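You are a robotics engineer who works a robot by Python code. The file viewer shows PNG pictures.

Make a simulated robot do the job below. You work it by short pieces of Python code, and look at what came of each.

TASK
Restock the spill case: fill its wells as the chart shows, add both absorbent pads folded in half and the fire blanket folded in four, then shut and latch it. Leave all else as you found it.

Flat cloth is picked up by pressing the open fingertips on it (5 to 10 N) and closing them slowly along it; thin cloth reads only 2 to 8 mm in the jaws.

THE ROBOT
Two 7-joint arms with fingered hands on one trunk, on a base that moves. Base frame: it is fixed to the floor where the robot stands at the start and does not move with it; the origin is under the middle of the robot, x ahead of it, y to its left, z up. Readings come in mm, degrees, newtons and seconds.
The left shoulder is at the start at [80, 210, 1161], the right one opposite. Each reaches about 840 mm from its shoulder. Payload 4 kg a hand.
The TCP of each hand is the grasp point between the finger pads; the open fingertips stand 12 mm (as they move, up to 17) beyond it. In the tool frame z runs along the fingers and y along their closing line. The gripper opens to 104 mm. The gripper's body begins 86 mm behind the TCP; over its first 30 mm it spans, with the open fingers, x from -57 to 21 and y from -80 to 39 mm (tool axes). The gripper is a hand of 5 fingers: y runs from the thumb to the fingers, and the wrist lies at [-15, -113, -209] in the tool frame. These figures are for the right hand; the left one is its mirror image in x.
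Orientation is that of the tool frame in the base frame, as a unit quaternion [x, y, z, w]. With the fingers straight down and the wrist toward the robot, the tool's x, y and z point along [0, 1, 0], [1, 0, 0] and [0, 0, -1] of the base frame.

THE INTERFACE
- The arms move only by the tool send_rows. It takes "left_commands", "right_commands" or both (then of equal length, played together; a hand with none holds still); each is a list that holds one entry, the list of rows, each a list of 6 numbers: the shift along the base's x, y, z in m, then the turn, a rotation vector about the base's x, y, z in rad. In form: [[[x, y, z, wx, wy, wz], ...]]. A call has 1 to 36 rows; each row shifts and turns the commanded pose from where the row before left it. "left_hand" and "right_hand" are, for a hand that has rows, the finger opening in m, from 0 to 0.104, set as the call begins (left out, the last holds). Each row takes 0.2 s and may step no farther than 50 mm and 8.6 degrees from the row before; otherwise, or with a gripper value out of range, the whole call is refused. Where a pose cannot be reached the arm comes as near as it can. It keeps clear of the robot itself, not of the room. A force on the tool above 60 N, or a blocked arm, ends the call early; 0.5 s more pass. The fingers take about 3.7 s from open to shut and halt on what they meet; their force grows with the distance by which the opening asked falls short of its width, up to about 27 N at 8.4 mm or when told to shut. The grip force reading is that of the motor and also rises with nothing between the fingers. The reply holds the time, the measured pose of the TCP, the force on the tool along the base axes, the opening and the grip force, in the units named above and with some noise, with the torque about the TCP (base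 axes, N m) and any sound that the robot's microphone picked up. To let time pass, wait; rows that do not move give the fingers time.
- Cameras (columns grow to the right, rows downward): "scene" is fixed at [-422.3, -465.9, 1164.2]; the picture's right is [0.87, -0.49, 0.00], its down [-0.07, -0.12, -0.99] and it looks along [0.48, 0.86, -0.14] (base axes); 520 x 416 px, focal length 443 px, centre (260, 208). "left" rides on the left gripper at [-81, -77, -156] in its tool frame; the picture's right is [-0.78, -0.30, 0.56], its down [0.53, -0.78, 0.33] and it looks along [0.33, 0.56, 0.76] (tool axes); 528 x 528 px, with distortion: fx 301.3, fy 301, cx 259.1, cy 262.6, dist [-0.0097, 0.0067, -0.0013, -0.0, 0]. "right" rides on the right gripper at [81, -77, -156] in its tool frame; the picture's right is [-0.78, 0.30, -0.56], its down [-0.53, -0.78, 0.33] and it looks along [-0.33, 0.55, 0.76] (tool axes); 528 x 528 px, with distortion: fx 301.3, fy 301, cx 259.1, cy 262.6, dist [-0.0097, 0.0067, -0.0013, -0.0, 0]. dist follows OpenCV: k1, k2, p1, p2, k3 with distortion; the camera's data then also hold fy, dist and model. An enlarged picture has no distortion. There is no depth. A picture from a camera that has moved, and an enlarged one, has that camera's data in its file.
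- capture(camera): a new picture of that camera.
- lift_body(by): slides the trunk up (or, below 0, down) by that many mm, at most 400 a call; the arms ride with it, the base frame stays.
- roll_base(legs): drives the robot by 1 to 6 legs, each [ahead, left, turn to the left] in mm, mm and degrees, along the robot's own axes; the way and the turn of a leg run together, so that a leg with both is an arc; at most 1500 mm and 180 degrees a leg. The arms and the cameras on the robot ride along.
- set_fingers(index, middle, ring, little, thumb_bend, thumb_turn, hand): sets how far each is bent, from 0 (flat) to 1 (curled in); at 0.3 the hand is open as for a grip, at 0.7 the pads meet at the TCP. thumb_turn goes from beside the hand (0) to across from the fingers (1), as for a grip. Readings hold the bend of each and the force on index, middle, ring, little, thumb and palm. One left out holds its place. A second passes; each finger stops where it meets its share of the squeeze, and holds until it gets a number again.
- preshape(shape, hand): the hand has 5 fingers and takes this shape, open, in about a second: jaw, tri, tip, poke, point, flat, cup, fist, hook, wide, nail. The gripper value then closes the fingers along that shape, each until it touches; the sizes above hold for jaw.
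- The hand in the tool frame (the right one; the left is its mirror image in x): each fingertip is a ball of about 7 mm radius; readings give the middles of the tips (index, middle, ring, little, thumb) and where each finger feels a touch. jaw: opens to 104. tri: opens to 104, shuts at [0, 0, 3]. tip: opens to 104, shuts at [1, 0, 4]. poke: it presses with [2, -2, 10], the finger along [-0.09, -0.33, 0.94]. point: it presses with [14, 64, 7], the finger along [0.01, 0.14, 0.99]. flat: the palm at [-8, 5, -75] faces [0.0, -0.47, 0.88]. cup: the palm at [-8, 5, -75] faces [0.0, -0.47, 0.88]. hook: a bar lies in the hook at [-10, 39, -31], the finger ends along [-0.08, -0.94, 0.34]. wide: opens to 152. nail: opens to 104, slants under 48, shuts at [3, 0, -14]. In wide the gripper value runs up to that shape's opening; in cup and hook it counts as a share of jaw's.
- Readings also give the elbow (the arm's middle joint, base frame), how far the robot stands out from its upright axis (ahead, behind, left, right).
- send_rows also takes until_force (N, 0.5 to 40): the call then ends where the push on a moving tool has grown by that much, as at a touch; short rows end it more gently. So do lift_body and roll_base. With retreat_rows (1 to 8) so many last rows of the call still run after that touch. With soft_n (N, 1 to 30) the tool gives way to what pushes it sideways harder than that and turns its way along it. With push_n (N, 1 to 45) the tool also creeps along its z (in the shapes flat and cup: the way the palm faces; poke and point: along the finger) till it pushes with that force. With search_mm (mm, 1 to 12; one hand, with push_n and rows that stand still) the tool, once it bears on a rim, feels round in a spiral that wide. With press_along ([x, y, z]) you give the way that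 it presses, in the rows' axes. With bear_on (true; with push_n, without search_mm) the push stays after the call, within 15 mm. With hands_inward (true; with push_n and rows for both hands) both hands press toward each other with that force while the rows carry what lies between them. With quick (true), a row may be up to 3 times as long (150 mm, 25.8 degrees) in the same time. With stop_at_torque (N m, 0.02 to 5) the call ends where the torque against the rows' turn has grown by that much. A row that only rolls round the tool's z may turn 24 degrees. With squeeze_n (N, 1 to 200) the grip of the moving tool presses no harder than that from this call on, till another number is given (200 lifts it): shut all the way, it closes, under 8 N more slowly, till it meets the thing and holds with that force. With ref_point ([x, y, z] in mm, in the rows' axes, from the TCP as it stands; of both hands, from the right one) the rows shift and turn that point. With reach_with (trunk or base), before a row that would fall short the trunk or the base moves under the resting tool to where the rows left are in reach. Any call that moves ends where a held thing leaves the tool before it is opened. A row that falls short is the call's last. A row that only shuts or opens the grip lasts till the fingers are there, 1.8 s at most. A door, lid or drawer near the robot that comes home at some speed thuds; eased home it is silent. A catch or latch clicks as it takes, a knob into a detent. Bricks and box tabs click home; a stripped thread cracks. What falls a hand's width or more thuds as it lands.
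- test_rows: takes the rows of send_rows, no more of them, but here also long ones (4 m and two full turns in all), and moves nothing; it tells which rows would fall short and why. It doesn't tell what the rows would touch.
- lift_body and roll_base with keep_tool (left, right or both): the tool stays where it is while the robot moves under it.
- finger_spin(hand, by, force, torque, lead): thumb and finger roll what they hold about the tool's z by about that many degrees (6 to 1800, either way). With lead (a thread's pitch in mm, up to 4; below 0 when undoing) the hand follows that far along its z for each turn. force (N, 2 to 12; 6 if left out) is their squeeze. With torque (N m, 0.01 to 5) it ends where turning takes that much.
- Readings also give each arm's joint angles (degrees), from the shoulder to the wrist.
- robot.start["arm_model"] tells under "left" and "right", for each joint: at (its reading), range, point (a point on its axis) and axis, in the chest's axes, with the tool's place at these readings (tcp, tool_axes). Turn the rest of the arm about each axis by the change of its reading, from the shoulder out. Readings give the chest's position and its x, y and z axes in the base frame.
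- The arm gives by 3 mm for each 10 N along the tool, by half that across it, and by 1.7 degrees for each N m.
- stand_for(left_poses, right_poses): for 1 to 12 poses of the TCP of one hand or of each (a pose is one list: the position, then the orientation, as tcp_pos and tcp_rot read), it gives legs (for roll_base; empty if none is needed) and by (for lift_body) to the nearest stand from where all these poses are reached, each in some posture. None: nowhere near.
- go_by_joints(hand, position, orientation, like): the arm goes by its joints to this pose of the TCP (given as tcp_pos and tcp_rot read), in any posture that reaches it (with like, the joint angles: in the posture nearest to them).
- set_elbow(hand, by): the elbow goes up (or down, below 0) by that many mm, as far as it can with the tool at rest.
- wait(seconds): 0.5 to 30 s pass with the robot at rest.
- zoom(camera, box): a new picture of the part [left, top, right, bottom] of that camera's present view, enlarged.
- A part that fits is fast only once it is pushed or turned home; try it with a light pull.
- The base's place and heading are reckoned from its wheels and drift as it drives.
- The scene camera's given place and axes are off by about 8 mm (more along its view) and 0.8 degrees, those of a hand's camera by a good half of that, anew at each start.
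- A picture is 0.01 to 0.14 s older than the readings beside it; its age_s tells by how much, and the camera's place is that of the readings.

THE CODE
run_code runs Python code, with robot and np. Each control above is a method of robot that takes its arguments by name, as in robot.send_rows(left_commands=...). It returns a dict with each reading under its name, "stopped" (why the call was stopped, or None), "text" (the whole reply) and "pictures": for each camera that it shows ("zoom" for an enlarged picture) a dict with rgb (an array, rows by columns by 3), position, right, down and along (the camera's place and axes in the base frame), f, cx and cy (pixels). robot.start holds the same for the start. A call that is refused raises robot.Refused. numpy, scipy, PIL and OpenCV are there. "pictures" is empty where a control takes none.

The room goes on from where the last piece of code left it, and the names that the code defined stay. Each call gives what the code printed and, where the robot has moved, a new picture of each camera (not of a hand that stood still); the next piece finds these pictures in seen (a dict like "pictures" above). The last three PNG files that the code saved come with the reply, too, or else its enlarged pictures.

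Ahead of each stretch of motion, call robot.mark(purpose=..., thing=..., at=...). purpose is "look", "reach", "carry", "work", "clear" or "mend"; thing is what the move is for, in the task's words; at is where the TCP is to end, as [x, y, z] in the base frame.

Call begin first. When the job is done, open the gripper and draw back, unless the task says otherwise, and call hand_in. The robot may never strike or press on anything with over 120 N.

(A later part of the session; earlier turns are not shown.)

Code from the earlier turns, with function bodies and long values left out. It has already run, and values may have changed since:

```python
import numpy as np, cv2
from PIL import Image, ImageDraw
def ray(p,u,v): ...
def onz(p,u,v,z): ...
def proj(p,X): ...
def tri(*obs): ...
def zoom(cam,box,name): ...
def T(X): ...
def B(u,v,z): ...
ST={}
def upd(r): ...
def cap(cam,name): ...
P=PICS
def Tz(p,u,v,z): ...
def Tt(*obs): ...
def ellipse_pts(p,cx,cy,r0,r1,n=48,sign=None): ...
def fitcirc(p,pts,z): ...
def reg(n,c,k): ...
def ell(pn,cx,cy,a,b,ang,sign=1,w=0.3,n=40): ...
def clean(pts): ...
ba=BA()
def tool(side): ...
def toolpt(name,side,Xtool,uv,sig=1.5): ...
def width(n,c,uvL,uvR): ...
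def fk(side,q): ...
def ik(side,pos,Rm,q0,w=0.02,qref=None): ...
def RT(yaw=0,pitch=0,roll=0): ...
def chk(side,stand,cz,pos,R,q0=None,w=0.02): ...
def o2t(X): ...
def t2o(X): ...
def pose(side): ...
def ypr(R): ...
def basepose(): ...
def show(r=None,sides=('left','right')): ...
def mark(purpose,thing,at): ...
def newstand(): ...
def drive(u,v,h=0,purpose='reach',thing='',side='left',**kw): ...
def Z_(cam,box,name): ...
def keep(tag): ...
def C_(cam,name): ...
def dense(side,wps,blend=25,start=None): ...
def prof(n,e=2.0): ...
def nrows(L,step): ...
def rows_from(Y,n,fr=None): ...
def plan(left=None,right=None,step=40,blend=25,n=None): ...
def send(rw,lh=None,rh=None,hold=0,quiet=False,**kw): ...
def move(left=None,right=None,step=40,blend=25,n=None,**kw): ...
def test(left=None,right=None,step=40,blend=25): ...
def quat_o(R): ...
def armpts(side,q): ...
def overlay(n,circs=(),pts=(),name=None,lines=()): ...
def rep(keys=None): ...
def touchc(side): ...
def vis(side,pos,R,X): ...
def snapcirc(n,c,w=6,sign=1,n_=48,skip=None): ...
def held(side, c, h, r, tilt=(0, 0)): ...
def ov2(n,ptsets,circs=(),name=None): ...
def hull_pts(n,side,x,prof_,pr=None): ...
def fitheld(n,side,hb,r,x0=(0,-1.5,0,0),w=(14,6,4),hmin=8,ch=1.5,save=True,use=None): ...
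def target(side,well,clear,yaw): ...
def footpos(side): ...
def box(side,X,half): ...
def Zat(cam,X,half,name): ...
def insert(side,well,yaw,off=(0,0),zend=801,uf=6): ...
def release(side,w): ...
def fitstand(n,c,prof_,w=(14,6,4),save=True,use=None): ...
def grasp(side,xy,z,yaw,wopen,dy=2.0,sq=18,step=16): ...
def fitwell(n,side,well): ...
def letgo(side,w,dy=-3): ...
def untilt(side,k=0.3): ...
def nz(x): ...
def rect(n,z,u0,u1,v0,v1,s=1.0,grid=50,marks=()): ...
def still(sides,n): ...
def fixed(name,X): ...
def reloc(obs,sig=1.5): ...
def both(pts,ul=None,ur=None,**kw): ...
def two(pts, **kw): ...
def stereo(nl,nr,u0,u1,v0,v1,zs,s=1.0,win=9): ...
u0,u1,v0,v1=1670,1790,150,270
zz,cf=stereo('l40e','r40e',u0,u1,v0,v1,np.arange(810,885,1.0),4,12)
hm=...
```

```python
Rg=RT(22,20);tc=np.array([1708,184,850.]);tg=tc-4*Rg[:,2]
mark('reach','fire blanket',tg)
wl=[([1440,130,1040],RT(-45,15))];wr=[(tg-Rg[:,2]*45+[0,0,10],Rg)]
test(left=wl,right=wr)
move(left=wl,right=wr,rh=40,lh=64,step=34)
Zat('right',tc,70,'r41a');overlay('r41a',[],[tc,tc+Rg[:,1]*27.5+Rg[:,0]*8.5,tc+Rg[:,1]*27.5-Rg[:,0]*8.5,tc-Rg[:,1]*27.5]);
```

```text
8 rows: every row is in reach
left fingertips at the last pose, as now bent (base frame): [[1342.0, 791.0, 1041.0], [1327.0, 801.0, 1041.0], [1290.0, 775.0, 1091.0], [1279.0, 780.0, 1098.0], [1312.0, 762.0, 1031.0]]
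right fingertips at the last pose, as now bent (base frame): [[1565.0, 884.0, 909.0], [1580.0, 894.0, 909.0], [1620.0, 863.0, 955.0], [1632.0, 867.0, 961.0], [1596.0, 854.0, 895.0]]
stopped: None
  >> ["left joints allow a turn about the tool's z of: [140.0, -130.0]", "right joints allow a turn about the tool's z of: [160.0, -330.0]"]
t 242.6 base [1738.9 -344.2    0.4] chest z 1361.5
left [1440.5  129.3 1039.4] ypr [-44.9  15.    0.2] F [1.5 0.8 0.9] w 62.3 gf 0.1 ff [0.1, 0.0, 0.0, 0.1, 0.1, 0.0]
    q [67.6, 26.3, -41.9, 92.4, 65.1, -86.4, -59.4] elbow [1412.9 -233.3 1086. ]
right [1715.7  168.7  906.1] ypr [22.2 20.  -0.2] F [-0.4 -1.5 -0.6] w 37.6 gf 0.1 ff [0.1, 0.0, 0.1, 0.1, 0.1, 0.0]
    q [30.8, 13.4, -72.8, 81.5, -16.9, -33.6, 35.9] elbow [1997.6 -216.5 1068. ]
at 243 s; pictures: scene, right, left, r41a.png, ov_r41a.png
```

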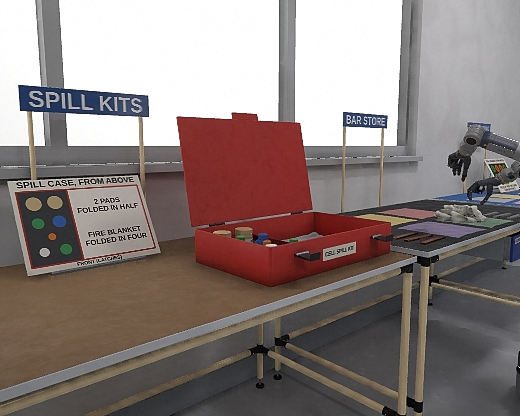

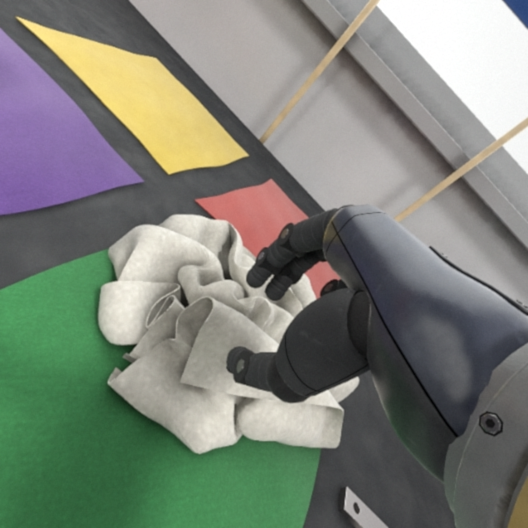

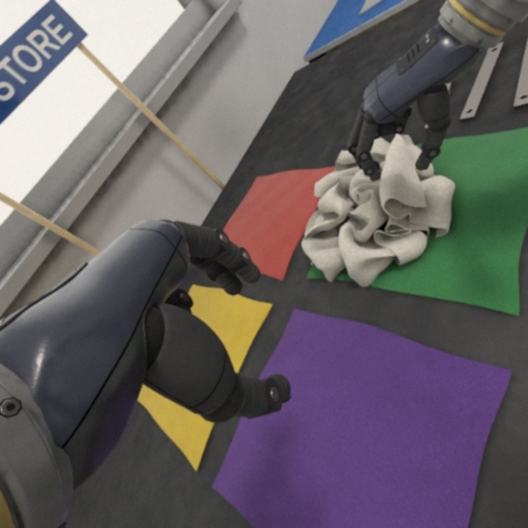

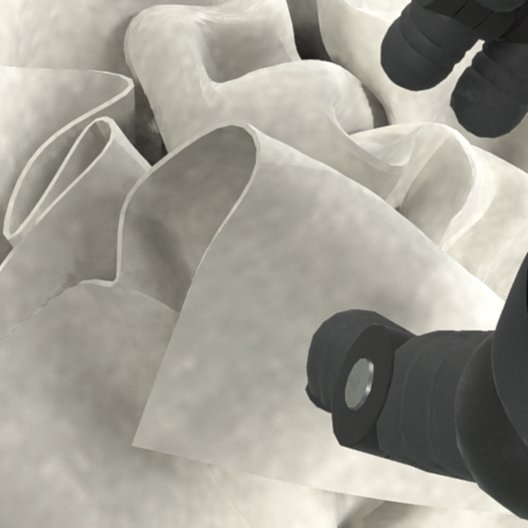

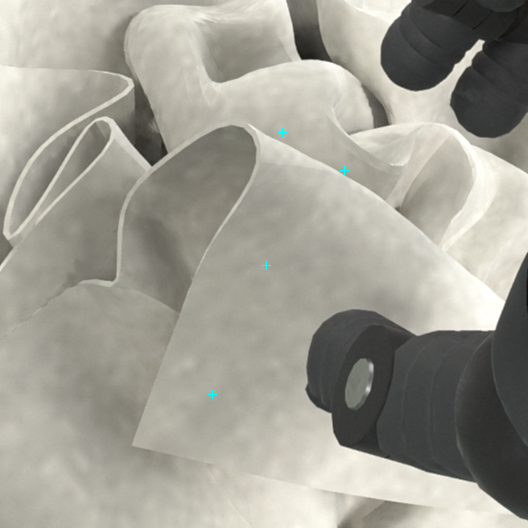

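```python
keep('41')
r=move(right=[(tg+Rg[:,1]*-1,Rg)],step=14,until_force=6)
Zat('right',tc,70,'r42a')
if not r.get('stopped'):
    send({'right':[[0]*6]},rh=0,squeeze_n=25);print(ST['right_fingertips'])
    Zat('right',tc,90,'r42b');Zat('left',tc,70,'l42b')
```

```text
stopped: None
  >> ["right joints allow a turn about the tool's z of: [150.0, -160.0]"]
t 245.3 base [1738.9 -344.2    0.4] chest z 1361.5
right [1707.8  181.9  853.7] ypr [22.1 20.  -0.1] F [-1.7 -0.5  0.7] w 37.6 gf 0.0 ff [0.0, 0.0, 0.1, 0.0, 0.1, 0.1]
    q [18.9, 16.4, -65.6, 67.5, -26.6, -25.6, 50.3] elbow [1990.7 -194.7 1072. ]
stopped: None
  >> ['left_mean force: [1.37, 1.05, 0.93]', 'right_mean force: [-0.82, -0.65, 0.58]', "right joints allow a turn about the tool's z of: [150.0, -160.0]"]
t 247.9 base [1738.9 -344.2    0.4] chest z 1361.5
right [1708.3  181.8  853.6] ypr [22.1 20.  -0.1] F [-1.  -0.4  0.6] w 0.0 gf 24.3 ff [0.0, 0.0, 0.0, 0.0, 0.1, 0.0]
    q [19.1, 16.4, -65.6, 67.5, -26.5, -25.5, 50.1] elbow [1990.5 -195.7 1071. ]
[[9.6, 2.1, 4.6], [-8.2, 3.5, 6.0], [-25.0, -8.4, -60.7], [-36.0, -6.6, -67.3], [-0.3, -7.1, 4.4]]
at 248 s; pictures: scene, right, r42a.png, r42b.png, l42b.png
```

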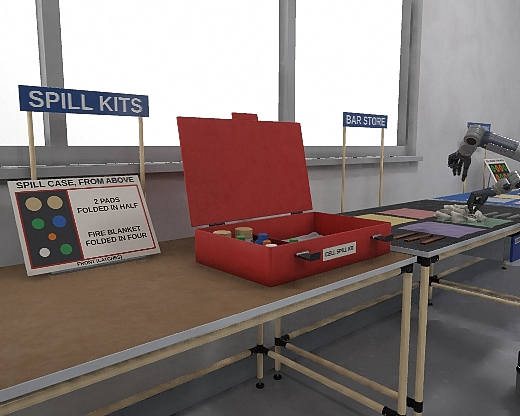

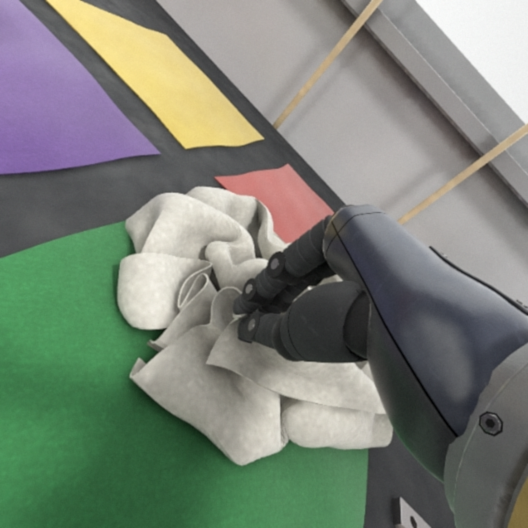

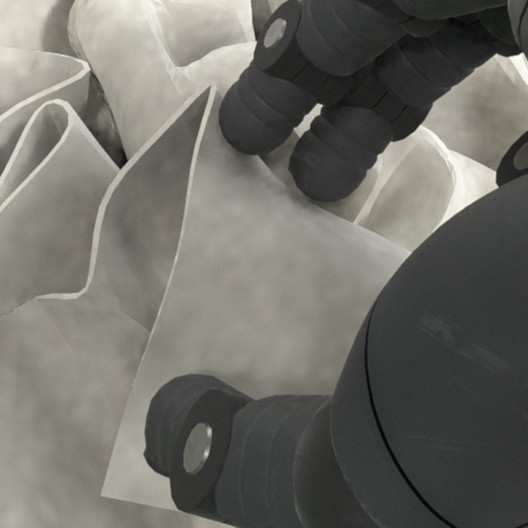

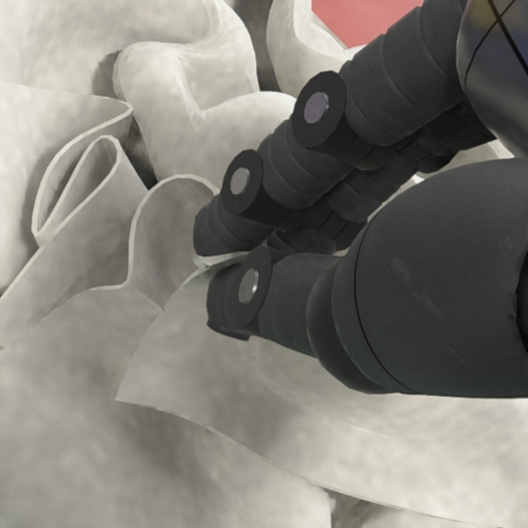

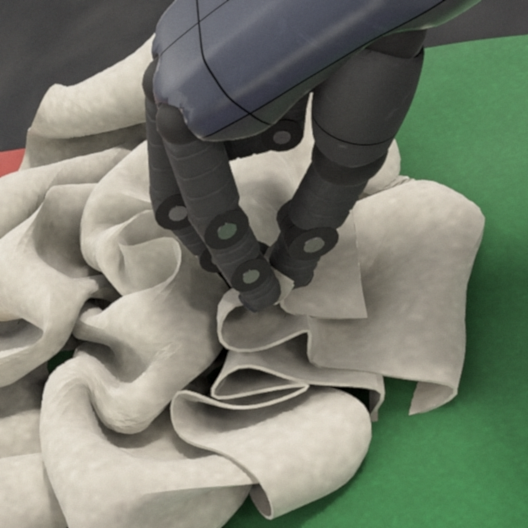

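```python
mark('carry','fire blanket',[1715,200,1650])
move(right=[([1712,190,990],RT(20,24))],step=20)
print(ST['right_fingertips'])
Zat('left',[1712,190,920],110,'l43a')
```

```text
stopped: None
  >> ["right joints allow a turn about the tool's z of: [160.0, -50.0]"]
t 250.2 base [1738.9 -344.2    0.4] chest z 1361.4
right [1711.8  190.4  990.5] ypr [19.9 23.9  0.1] F [-1.2 -1.1 -0.9] w 0.0 gf 25.4 ff [0.0, 0.0, 0.1, 0.1, 0.1, 0.1]
    q [26.2, 19.9, -70.2, 91.3, -14.3, -44.5, 38.4] elbow [2007.  -184.7 1077. ]
[[8.9, 0.9, 3.8], [-8.2, 3.5, 6.0], [-24.5, -4.5, -65.7], [-37.1, -5.9, -70.4], [-0.8, -7.5, 3.7]]
at 250 s; pictures: scene, right, l43a.png
```

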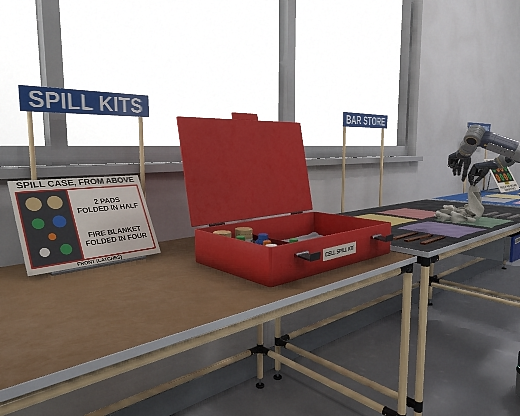

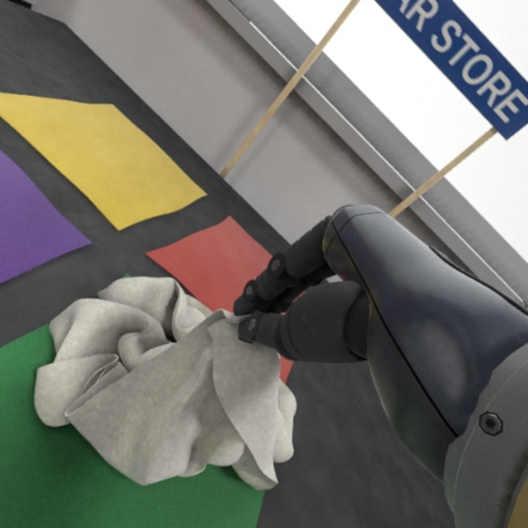

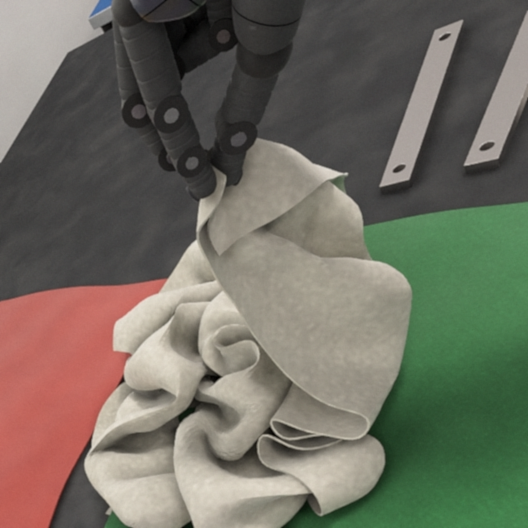

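```python
show(robot.lift_body(by=100),())
wr=[([1720,205,1350],RT(15,55)),([1725,210,1620],RT(12,75))]
test(right=wr)
move(right=wr,step=34,blend=80)
Z_('scene',[380,20,520,240],'s44a')
```

```text
stopped: None
t 254.9 base [1738.9 -344.2    0.4] chest z 1461.6
15 rows: every row is in reach
right fingertips at the last pose, as now bent (base frame): [[1577.0, 914.0, 1621.0], [1591.0, 923.0, 1623.0], [1635.0, 864.0, 1633.0], [1648.0, 865.0, 1632.0], [1587.0, 916.0, 1613.0]]
stopped: None
  >> ["right joints allow a turn about the tool's z of: [160.0, -60.0]"]
t 259.5 base [1738.9 -344.2    0.4] chest z 1462.0
right [1724.6  210.  1620.4] ypr [11.6 75.   0.4] F [-1.3 -3.2 -1.6] w 0.0 gf 24.6 ff [0.1, 0.0, 0.0, 0.0, 0.0, 0.0]
    q [3.2, 67.1, -42.5, 110.2, -18.8, -66.6, 43.1] elbow [1975.9    7.1 1332. ]
at 260 s; pictures: scene, right, left, s44a.png
```

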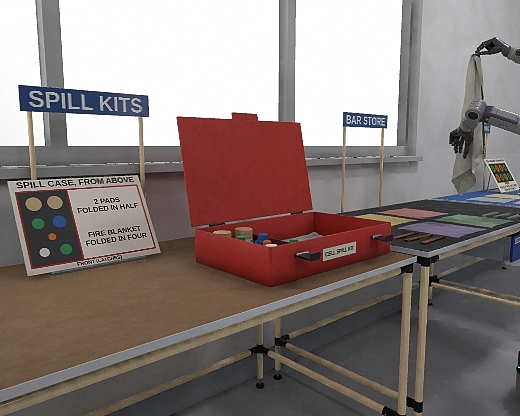

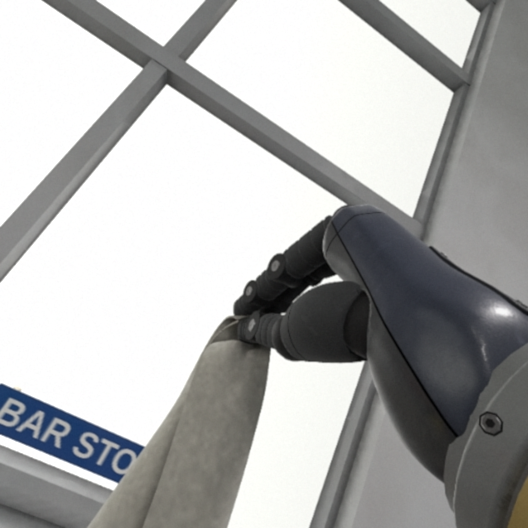

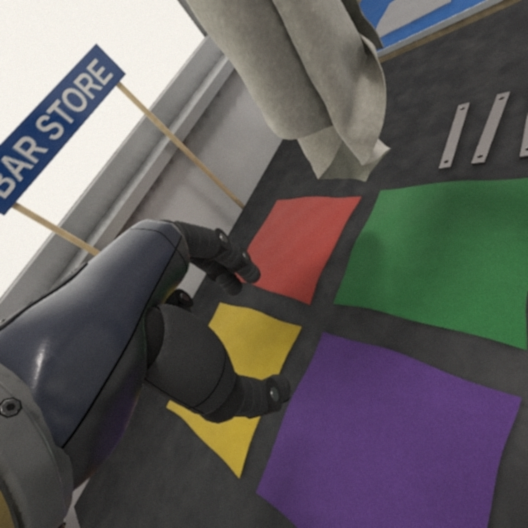

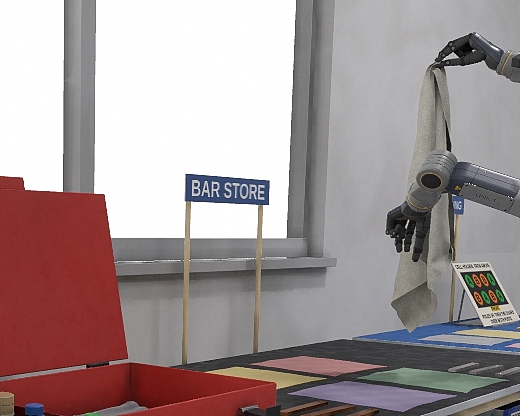

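```python
print('bottom',ba.onplane('s44a',(411,332),0,1725))
mark('carry','fire blanket',[-130,210,1665])
move(right=[([1725,205,1665],RT(12,78))],step=25,quiet=True)
b=basepose()
r=robot.roll_base(legs=[[0,945,-0.2],[0,945,0]]);upd(r);newstand();show(r)
upd(robot.wait(seconds=1.0))
```

```text
bottom [1725.   238.2  920.9]
stopped: None
t 271.9 base [-121.7 -356.6    0.6] chest z 1461.2
left [-422.3  119.4 1139.2] ypr [-44.9  15.    0.2] F [1.1 1.5 0.7] w 62.3 gf 0.0 ff [0.0, 0.0, 0.0, 0.0, 0.1, 0.0]
    q [68.3, 26.4, -42.7, 92.6, 65.3, -86.2, -59.2] elbow [-450.4 -244.6 1186. ]
right [-137.9  194.9 1664.7] ypr [11.9 77.8  0.1] F [-1.3 -0.7 -1.3] w 0.0 gf 25.2 ff [0.0, 0.0, 0.0, 0.1, 0.1, 0.0]
    q [2.1, 73.7, -40.1, 107.7, -16.2, -67.4, 42.1] elbow [ 107.6   11.1 1363. ]
at 273 s; pictures: scene, right, left
```

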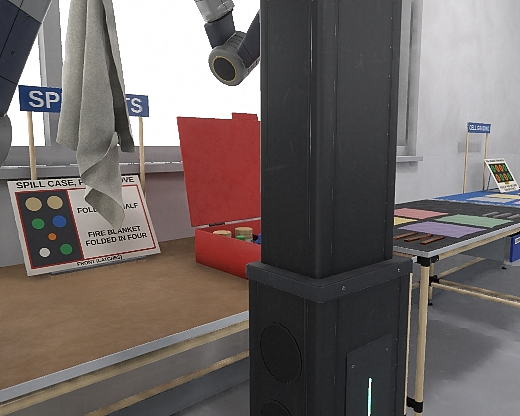

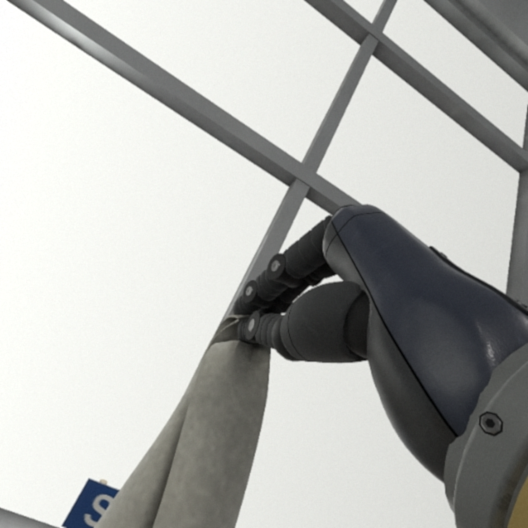

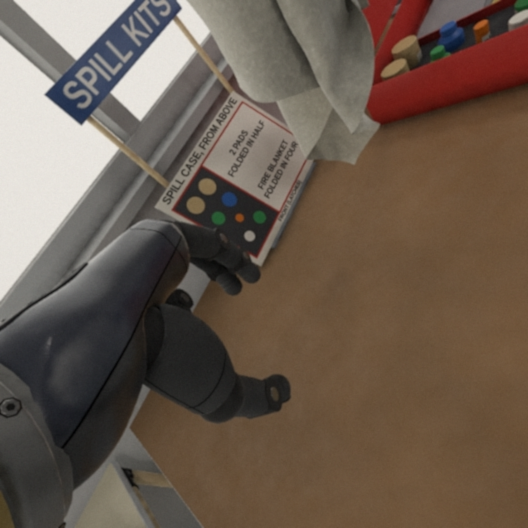

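```python
keep('45')
def blob(n,uv,r=3):
    im=P[n]['rgb'].astype(np.float32);x,y=int(round(uv[0])),int(round(uv[1]));c=im[y-1:y+2,x-1:x+2].reshape(-1,3).mean(0)
    m=(np.linalg.norm(im-c,axis=2)<0.22*np.linalg.norm(c)+8).astype(np.uint8);nn,lab,st,ce=cv2.connectedComponentsWithStats(m);return tuple(ce[lab[y,x]])
for nm,o in dict(cw=[('left26',271,71),('right26',244,61),('left18',366,198)],co=[('left26',268,28),('right26',278,48),('left18',383,135)],cg=[('left26',302,41),('right26',274,89),('left18',441,167)],cb=[('right26',313,35),('left18',405,48),('left20',41,254)]).items():
    X,e=ba.tri(*[(n,*blob(n,(u,v))) for n,u,v in o]);fixed(nm,X);print(nm,X,e)
reloc([('left45','tRL',(130,428)),('left45','top_tanL',(392,69)),('left45','top_tanR',(404,45)),('left45','top_orange',(481,26)),('left45','cw',(250,236)),('left45','co',(239,218)),('left45','cg',(260,217)),('left45','cb',(229,199))])
Z_('scene',[10,70,190,235],'s45a')
Z_('left',[205,0,405,200],'l45a')
Z_('scene',[20,0,170,120],'s45b')
```

```text
cw [-137.   623.7  865.5] [1.7, 1.4, 0.9]
co [-107.   644.7  905.1] [1.7, 1.2, 1.2]
cg [-76.6 624.6 865.2] [2.1, 1.4, 1.2]
Traceback (most recent call last):
  File "code104", line 6, in <module>
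    X,e=ba.tri(*[(n,*blob(n,(u,v))) for n,u,v in o]);fixed(nm,X);print(nm,X,e)
                     ~~~~^^^^^^^^^
  File "code104", line 3, in blob
    im=P[n]['rgb'].astype(np.float32);x,y=int(round(uv[0])),int(round(uv[1]));c=im[y-1:y+2,x-1:x+2].reshape(-1,3).mean(0)
       ~^^^
KeyError: 'left20'
at 273 s; pictures: none, as the robot has not moved
```

```python
X,e=ba.tri(*[(n,*blob(n,(u,v))) for n,u,v in [('right26',313,35),('left18',405,48)]]);fixed('cb',X);print(X,e)
reloc([('left45','tRL',(130,428)),('left45','top_tanL',(392,69)),('left45','top_tanR',(404,45)),('left45','top_orange',(481,26)),('left45','cw',(250,236)),('left45','co',(239,218)),('left45','cg',(260,217)),('left45','cb',(229,199))])
Z_('scene',[10,90,180,230],'s45a')
Z_('left',[205,0,405,200],'l45a')
Z_('scene',[20,0,170,120],'s45b')
```

```text
[-77.1 670.4 943. ] [0.1, 0.1]
stand [  -5.4 -334.8   13. ] res px [[-1.2, -0.7], [0.6, 0.6], [-0.9, 0.8], [-0.1, -1.1], [-0.1, -0.0], [1.1, -0.4], [-0.2, 0.2], [0.6, 0.9]]
t 273.0 base [-117.1 -312.5   -1.1] chest z 1461.2
left [-402.3  172.5 1139.4] ypr [-46.6  15.    0.2] F [1.2 1.2 0.6] w 62.3 gf 0.1 ff [0.0, 0.0, 0.0, 0.1, 0.0, 0.1]
    q [68.3, 26.4, -42.7, 92.6, 65.3, -86.2, -59.2] elbow [-442.2 -190.5 1186. ]
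right [-115.5  239.4 1664.7] ypr [ 9.4 77.8  0.9] F [-1.5 -1.6 -1.1] w 0.0 gf 24.7 ff [0.1, 0.0, 0.0, 0.0, 0.0, 0.0]
    q [2.2, 73.7, -40.1, 107.7, -16.1, -67.4, 42.1] elbow [ 123.3   48.1 1363. ]
at 276 s; pictures: s45a.png, l45a.png, s45b.png
```

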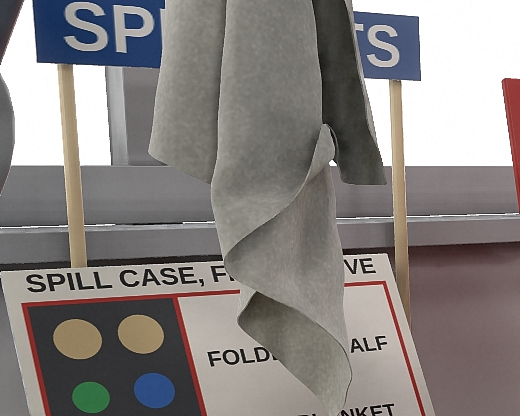

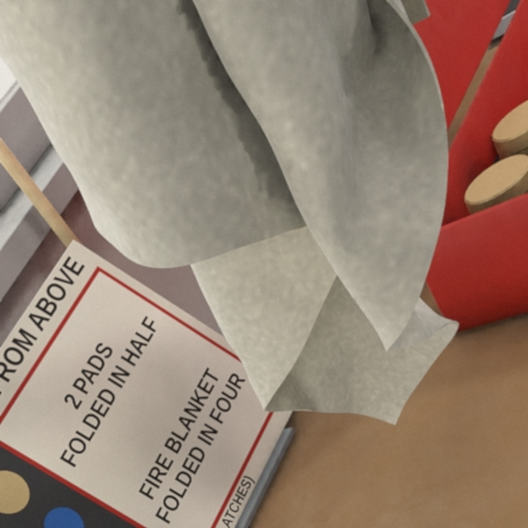

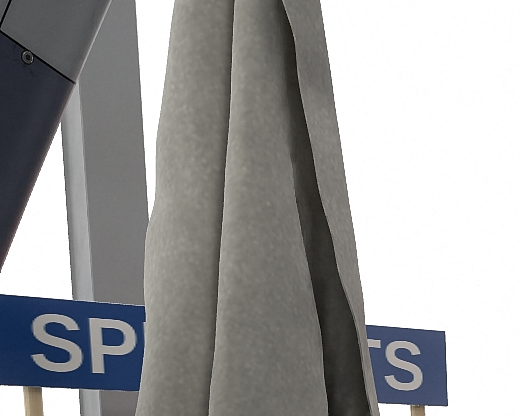

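```python
Z_('scene',[70,160,160,232],'s45c')
Z_('left',[290,75,390,175],'l45b')
```

```text
at 278 s; pictures: s45c.png, l45b.png
```

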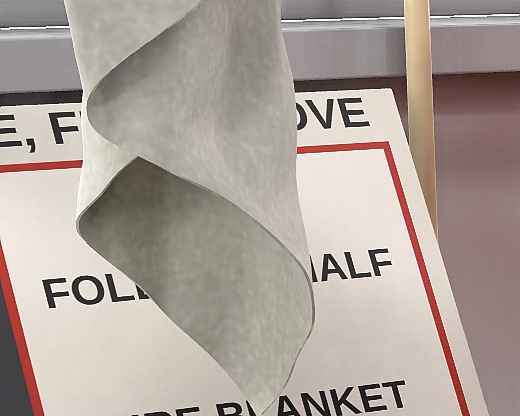

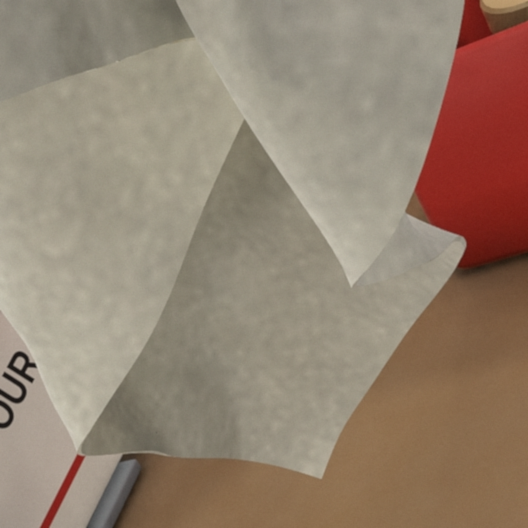

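```python
print('C',ba.tri(('s45c',263,414),('l45b',322,477)))
print('left tip',ba.tri(('s45c',79,222),('l45b',82,452)))
print('right',ba.tri(('s45c',314,300),('l45b',464,242)))
print('front tip',ba.tri(('s45c',88,108),('l45b',353,286)))
def curve3(n1,pts1,n2,poly2):
    poly2=np.array(poly2,float);s=np.r_[0,np.cumsum(np.linalg.norm(np.diff(poly2,axis=0),axis=1))];ss=np.arange(0,s[-1],1.5);Q=np.c_[np.interp(ss,s,poly2[:,0]),np.interp(ss,s,poly2[:,1])]
    out=[]
    for p_ in pts1:
        R_=[ba.tri((n1,*p_),(n2,*q)) for q in Q];e=[]
        R1,o1,_=ba.cam(n1);d1=R1@ba.norm(n1,p_)[0];R2,o2,_=ba.cam(n2);D2=ba.norm(n2,Q)@R2.T;nn=np.cross(d1,D2);nn/=np.linalg.norm(nn,axis=1)[:,None]
        i=np.argmin(abs(nn@(o2-o1)));out.append(R_[i][0]);print('  ',p_,Q[i].round(),R_[i])
    return np.array(out)
e1=curve3('s45c',[(240,392),(205,352),(165,318),(120,280)],'l45b',[(322,477),(260,462),(200,457),(130,452),(82,452)])
e2=curve3('s45c',[(280,393),(298,360),(311,330)],'l45b',[(322,477),(335,440),(370,380),(420,310),(464,250)])
```

```text
C (array([-54.4, 319.3, 957. ]), [0.2, 0.2])
left tip (array([-126.8,  326.1, 1045.4]), [1.1, 1.1])
right (array([ -58.5,  244.8, 1020.8]), [6.2, 6.2])
front tip (array([-166.7,  202. , 1100.2]), [2.1, 2.1])
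   (240, 392) [310. 474.] (array([-66.7, 313.1, 969.2]), [0.0, 0.0])
   (205, 352) [271. 465.] (array([-81.7, 311.6, 988.5]), [0.0, 0.0])
   (165, 318) [275. 466.] (array([-106.3,  290.5, 1008.1]), [0.0, 0.0])
   (120, 280) [283. 467.] (array([-132.5,  267.5, 1028.6]), [0.0, 0.0])
   (280, 393) [336. 439.] (array([-49.6, 311.5, 966.9]), [0.0, 0.0])
   (298, 360) [367. 386.] (array([-49. , 293.3, 983.6]), [0.0, 0.0])
   (311, 330) [401. 337.] (array([-51. , 274.6, 999. ]), [0.1, 0.1])
at 278 s; pictures: none, as the robot has not moved
```

```python
def Rax(z,y):
    z=np.array(z,float);z/=np.linalg.norm(z);y=np.array(y,float);y-=z*(y@z);y/=np.linalg.norm(y);return np.c_[np.cross(y,z),y,z]
RL=Rax([0.96,0.05,0.27],[0,1,0])
wl=[([-230,215,1040],RL)];wr=[([-60,135,1760],RT(45,80))]
for s,w_ in (('left',wl),('right',wr)): print(chk(s,basepose(),1461,*w_[0],q0=ST[s+'_joint angles']))
print(chk('left',basepose(),1461,[-70,230,1080],RL,q0=ST['left_joint angles']))
test(left=wl,right=wr,step=25)
```

```text
(array([ 13. ,  29.6,  33.4,  10.4,  87.2, -87.3, -43.6]), np.float64(0.015534320661140527), np.float64(8.426004317634744), array([-341. ,  -97.2, 1192.8]))
(array([ 21. ,  83. , -16. , 109. ,  52.5, -55.5,  21.2]), np.float64(0.0002843201562526772), np.float64(37.97547954194911), array([ 212. ,   32.4, 1405.9]))
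(array([ -5.8,  20.8,  -8. ,  32.4, 141. , -59.8, -46.1]), np.float64(0.04917550511459463), np.float64(23.01891596159902), array([-316.4, -142.7, 1174.2]))
26 rows: every row is in reach
left fingertips at the last pose, as now bent (base frame): [[-351.0, 523.0, 1049.0], [-347.0, 524.0, 1031.0], [-385.0, 465.0, 1001.0], [-388.0, 463.0, 988.0], [-328.0, 447.0, 1041.0]]
right fingertips at the last pose, as now bent (base frame): [[-167.0, 440.0, 1762.0], [-159.0, 455.0, 1763.0], [-89.0, 432.0, 1768.0], [-79.0, 440.0, 1767.0], [-161.0, 448.0, 1752.0]]
at 278 s; pictures: scene
```

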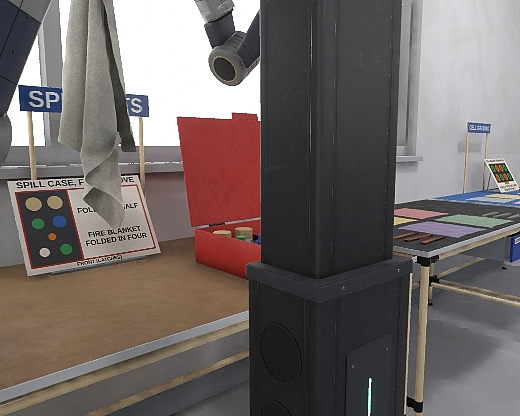

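```python
RL=Rax([0.97,0.05,0.2],[0,1,0])
wl=[([-215,220,1068],RL)];wr=[([-60,135,1765],RT(45,80))]
mark('reach','fire blanket corner',[-60,235,1080])
move(left=wl,right=wr,step=30,lh=60)
upd(robot.wait(seconds=1.5))
Z_('scene',[70,60,220,205],'s46a')
C_('left','left46')
```

```text
stopped: None
  >> ["left joints allow a turn about the tool's z of: [20.0, -120.0]", "right joints allow a turn about the tool's z of: [80.0, -100.0]"]
t 283.0 base [-117.1 -312.5   -1.1] chest z 1461.5
left [-215.4  219.3 1068.3] ypr [   2.6   -0.9 -101.5] F [1.  1.9 1.4] w 58.9 gf 0.0 ff [0.0, 0.0, 0.0, 0.0, 0.0, 0.0]
    q [29.9, 18.6, -25.5, 37.6, 125.6, -71.2, -34.4] elbow [-371.4 -159.7 1171. ]
right [ -59.3  134.  1764.6] ypr [43.6 79.9  1.1] F [-2.1 -2.2 -2.2] w 0.0 gf 25.0 ff [0.1, 0.0, 0.1, 0.1, 0.1, 0.0]
    q [22.7, 84.8, -16.4, 109.5, 52.9, -55.7, 23.7] elbow [ 219.5   34.  1415. ]
at 285 s; pictures: scene, right, left, s46a.png, left46.png
```

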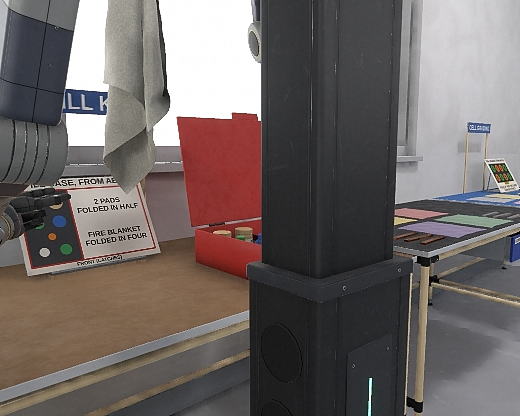

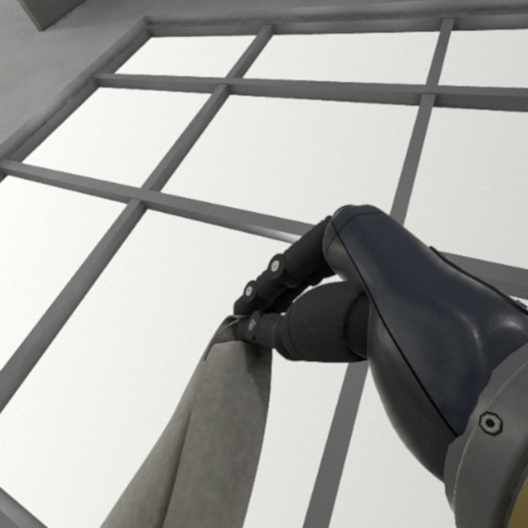

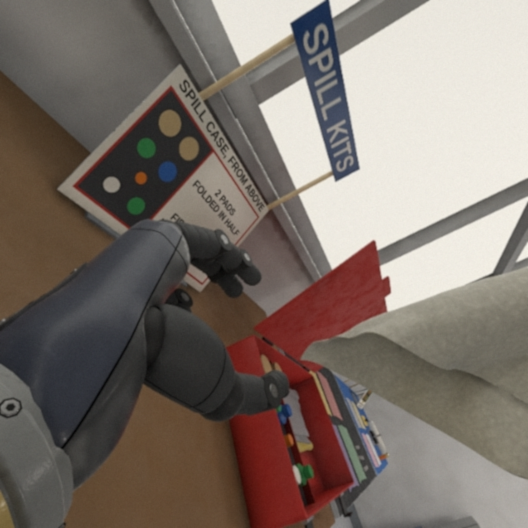

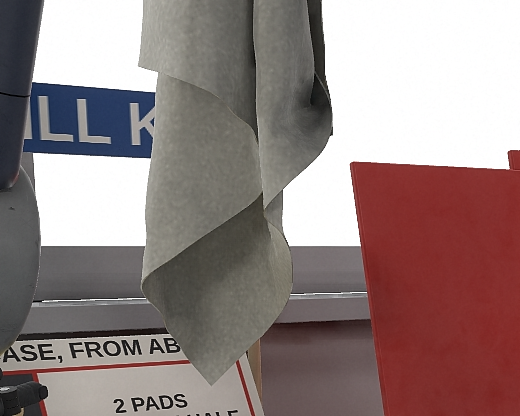

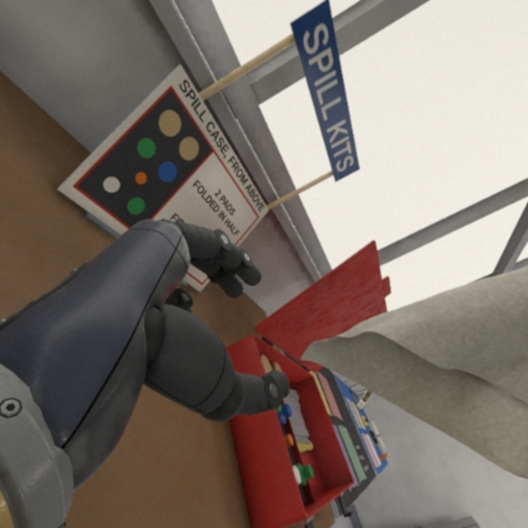

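```python
keep('46b')
Z_('left',[270,280,420,430],'l46a')
Z_('scene',[100,130,170,200],'s46b')
print('C',ba.tri(('s46a',212,385),('left46',302,360)))
```

```text
C (array([ -54.7,  236.5, 1059.3]), [1.1, 1.1])
at 286 s; pictures: l46a.png, s46b.png
```

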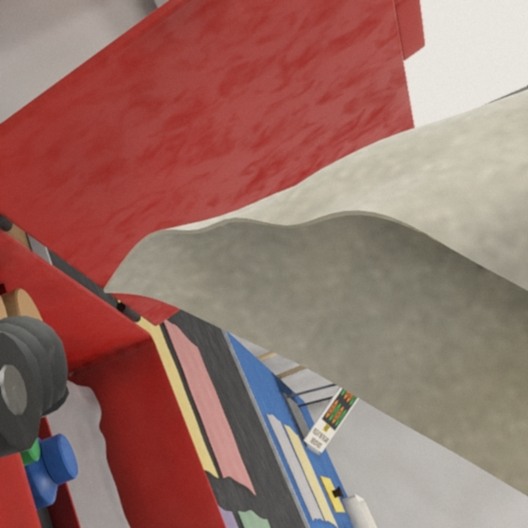

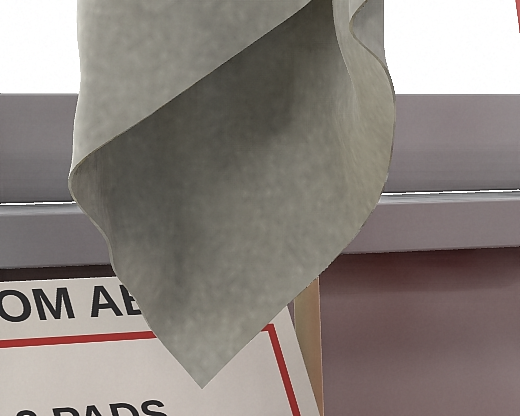

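```python
Cc,e=ba.tri(('s46b',202,388),('l46a',104,291));print(Cc,e)
e1=curve3('s46b',[(178,360),(150,325),(120,278),(105,238),(70,185)],'l46a',[(104,291),(125,260),(150,234),(190,229),(235,219),(290,225),(350,211),(400,222),(440,245)])
e2=curve3('s46b',[(235,358),(275,319),(320,274),(370,215)],'l46a',[(104,291),(140,295),(200,317),(280,355),(380,410),(527,497)])
```

```text
[ -64.6  231.5 1057.7] [1.0, 1.0]
   (178, 360) [122. 265.] (array([ -73. ,  233.9, 1068.1]), [0.1, 0.1])
   (150, 325) [154. 233.] (array([ -83.1,  235.1, 1082.2]), [0.0, 0.0])
   (120, 278) [218. 223.] (array([ -98.1,  225.7, 1101.4]), [0.0, 0.0])
   (105, 238) [283. 224.] (array([-107.4,  215.7, 1117.1]), [0.1, 0.1])
   (70, 185) [377. 217.] (array([-124.5,  203.7, 1137.4]), [0.0, 0.0])
   (235, 358) [145. 297.] (array([ -52. ,  228.7, 1067.8]), [0.0, 0.0])
   (275, 319) [215. 324.] (array([ -40.7,  216.1, 1083.2]), [0.0, 0.0])
   (320, 274) [301. 367.] (array([ -30.3,  197.8, 1101.1]), [0.0, 0.0])
   (370, 215) [425. 437.] (array([ -23.2,  169.6, 1124.6]), [0.0, 0.0])
at 286 s; pictures: none, as the robot has not moved
```

```python
upd(robot.wait(seconds=3))
def tipC(tag):
    a=Z_('left',[270,280,420,430],'l%sa'%tag);b_=Z_('scene',[100,130,170,200],'s%sb'%tag);return a,b_
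tipC('47');upd(robot.wait(seconds=0.6));tipC('48')
Image.fromarray(np.hstack([P['s47b']['rgb'],P['s48b']['rgb']])).save('c1.png');Image.fromarray(np.hstack([P['l47a']['rgb'],P['l48a']['rgb']])).save('c2.png')
```

```text
at 289 s; pictures: scene, s48b.png, c1.png, c2.png
```

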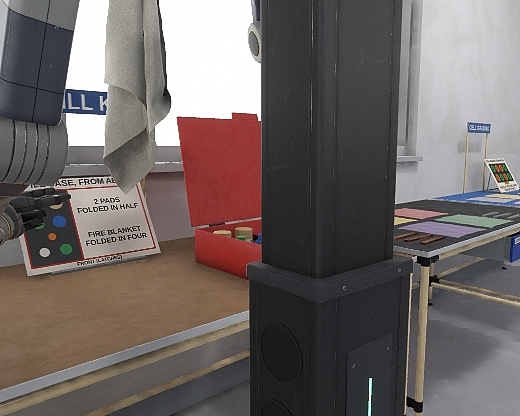

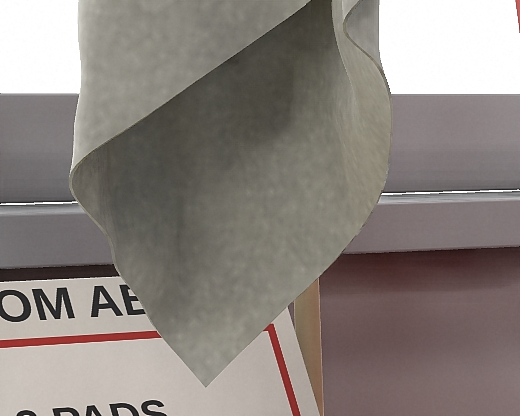

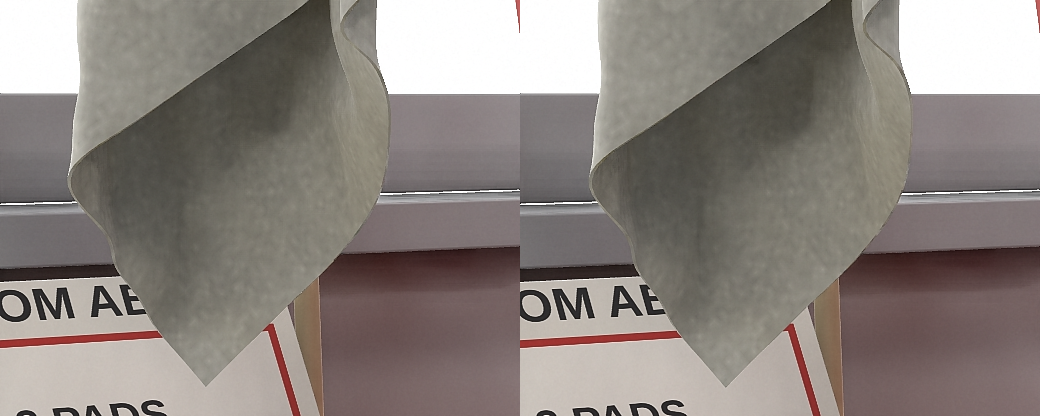

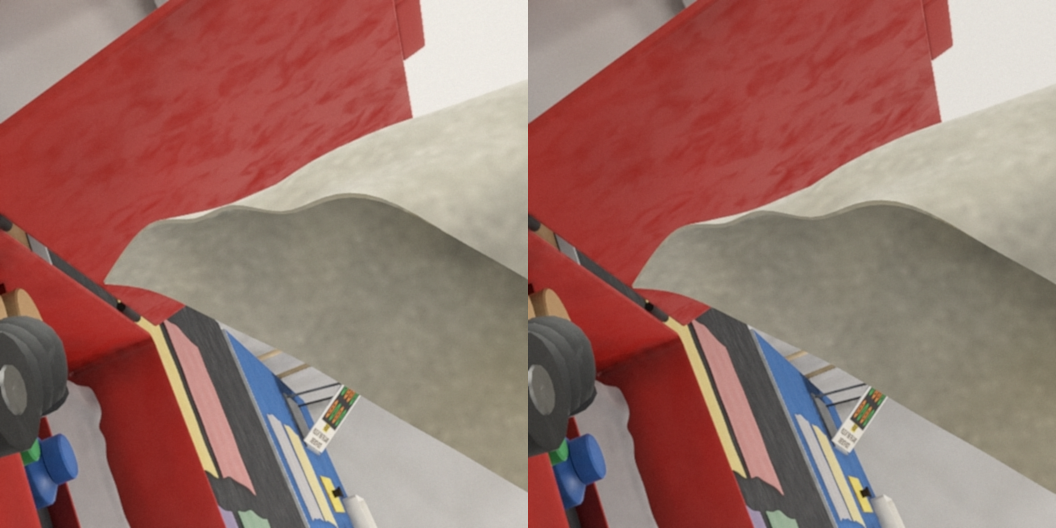

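```python
Cc,e=ba.tri(('s48b',206,387),('l48a',105,285));print(Cc,e)
RL=Rax([0.95,-0.24,0.2],[0.25,0.96,0.03]);tc=Cc+23*np.array([0.1,-0.1,0.98]);tg=tc-4*RL[:,2]+RL[:,1]*2
wl=[(tg-RL[:,2]*75,RL),(tg,RL)];print(chk('left',basepose(),1461,tg,RL,q0=ST['left_joint angles']));test(left=wl,step=22)
mark('reach','fire blanket corner',tg)
move(left=wl,step=22,blend=30)
Z_('scene',[80,130,170,202],'s49a');Z_('left',[200,230,380,410],'l49a')
```

```text
[ -61.8  233.9 1057.9] [1.2, 1.2]
(array([ -5.9,  41.2,  41.3,   3.1,  78.3, -79.3, -45.7]), np.float64(0.0438884517008379), np.float64(1.0712850515160306), array([-288.5,  -47.2, 1226.3]))
10 rows: left hand would fall short: row 5 (row 5: joint 4 at its end (1 is at the shoulder); short by 15.0 mm and 3.0 degrees; another posture of the arm reaches the last pose; with reach_with the robot looks for a place from which the rows are in reach)
left fingertips at the last pose, as now bent (base frame): [[-182.0, 579.0, 1090.0], [-179.0, 579.0, 1072.0], [-234.0, 537.0, 1043.0], [-237.0, 536.0, 1030.0], [-182.0, 504.0, 1079.0]]
stopped: None
  >> ['left hand out of reach, approached as far as the arm can: row 5 (row 5: joint 4 at its end (1 is at the shoulder); short by 14.0 mm and 2.0 degrees)', "left joints allow a turn about the tool's z of: [0.0, -90.0]"]
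t 290.8 base [-117.1 -312.4   -1.1] chest z 1460.9
left [-153.7  243.6 1066.1] ypr [  -9.7    1.1 -101.7] F [0.9 2.6 0.6] w 58.9 gf 0.1 ff [0.0, 0.0, 0.1, 0.1, 0.0, 0.0]
    q [8.9, 39.4, -25.4, 3.1, 137.2, -83.2, -45.0] elbow [-358.5  -50.8 1218. ]
at 291 s; pictures: scene, left, s49a.png, l49a.png
```

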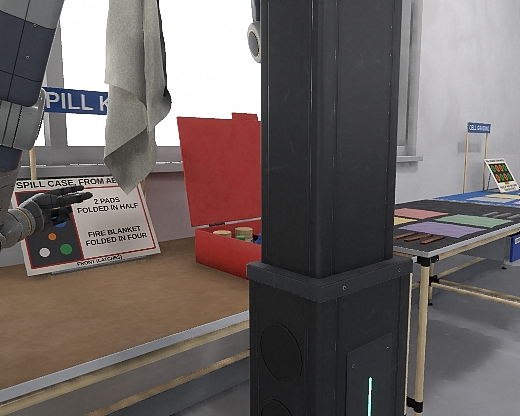

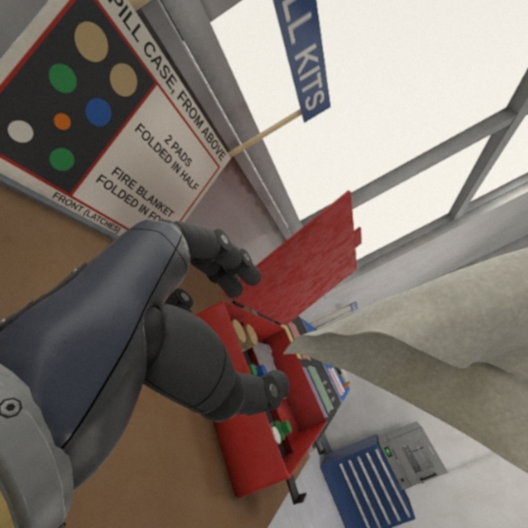

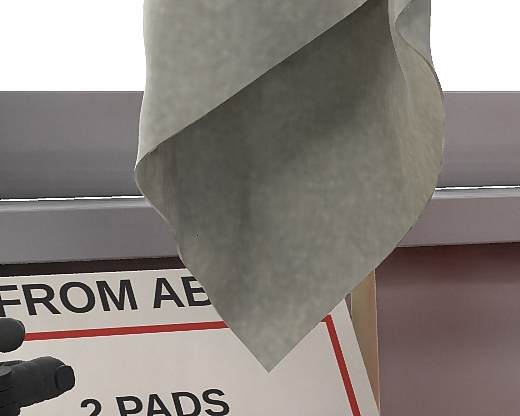

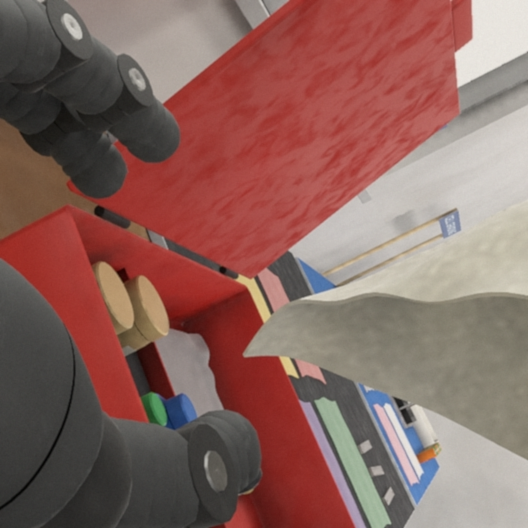

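```python
Cc,e=ba.tri(('s49a',269,372),('l49a',243,355));print(Cc,e)
RL=Rax([0.98,-0.08,0.15],[0.09,1,0.02]);tc=Cc+23*np.array([0.1,-0.1,0.98]);tg=tc-4*RL[:,2]+RL[:,1]*2
wl=[(tg,RL)];rw=plan(left=wl,step=22);t_=robot.test_rows(left_commands=[rw['left']])['text'];print(t_[:200])
if 'every row' in t_:
    send(rw)
    Z_('scene',[80,130,170,202],'s50a');Z_('left',[200,230,380,410],'l50a')
```

```text
[ -60.   234.7 1058. ] [0.2, 0.2]
every row is in reach
left fingertips at the last pose, as now bent (base frame): [[-186.0, 579.0, 1090.0], [-184.0, 579.0, 1073.0], [-232.0, 528.0, 1047.0], [-236.0, 526.0, 1034.0], [-175.0, 505.0, 1
stopped: None
  >> ["left joints allow a turn about the tool's z of: [20.0, -110.0]"]
t 293.5 base [-117.1 -312.5   -1.1] chest z 1461.6
left [ -61.5  234.5 1080. ] ypr [ -4.4   1.  -98.9] F [-0.1  2.9  1.6] w 58.9 gf 0.0 ff [0.0, 0.1, 0.0, 0.1, 0.0, 0.1]
    q [4.4, 24.6, -26.2, 33.5, 139.6, -58.3, -43.3] elbow [-341.1 -117.4 1181. ]
at 294 s; pictures: scene, left, s50a.png, l50a.png
```

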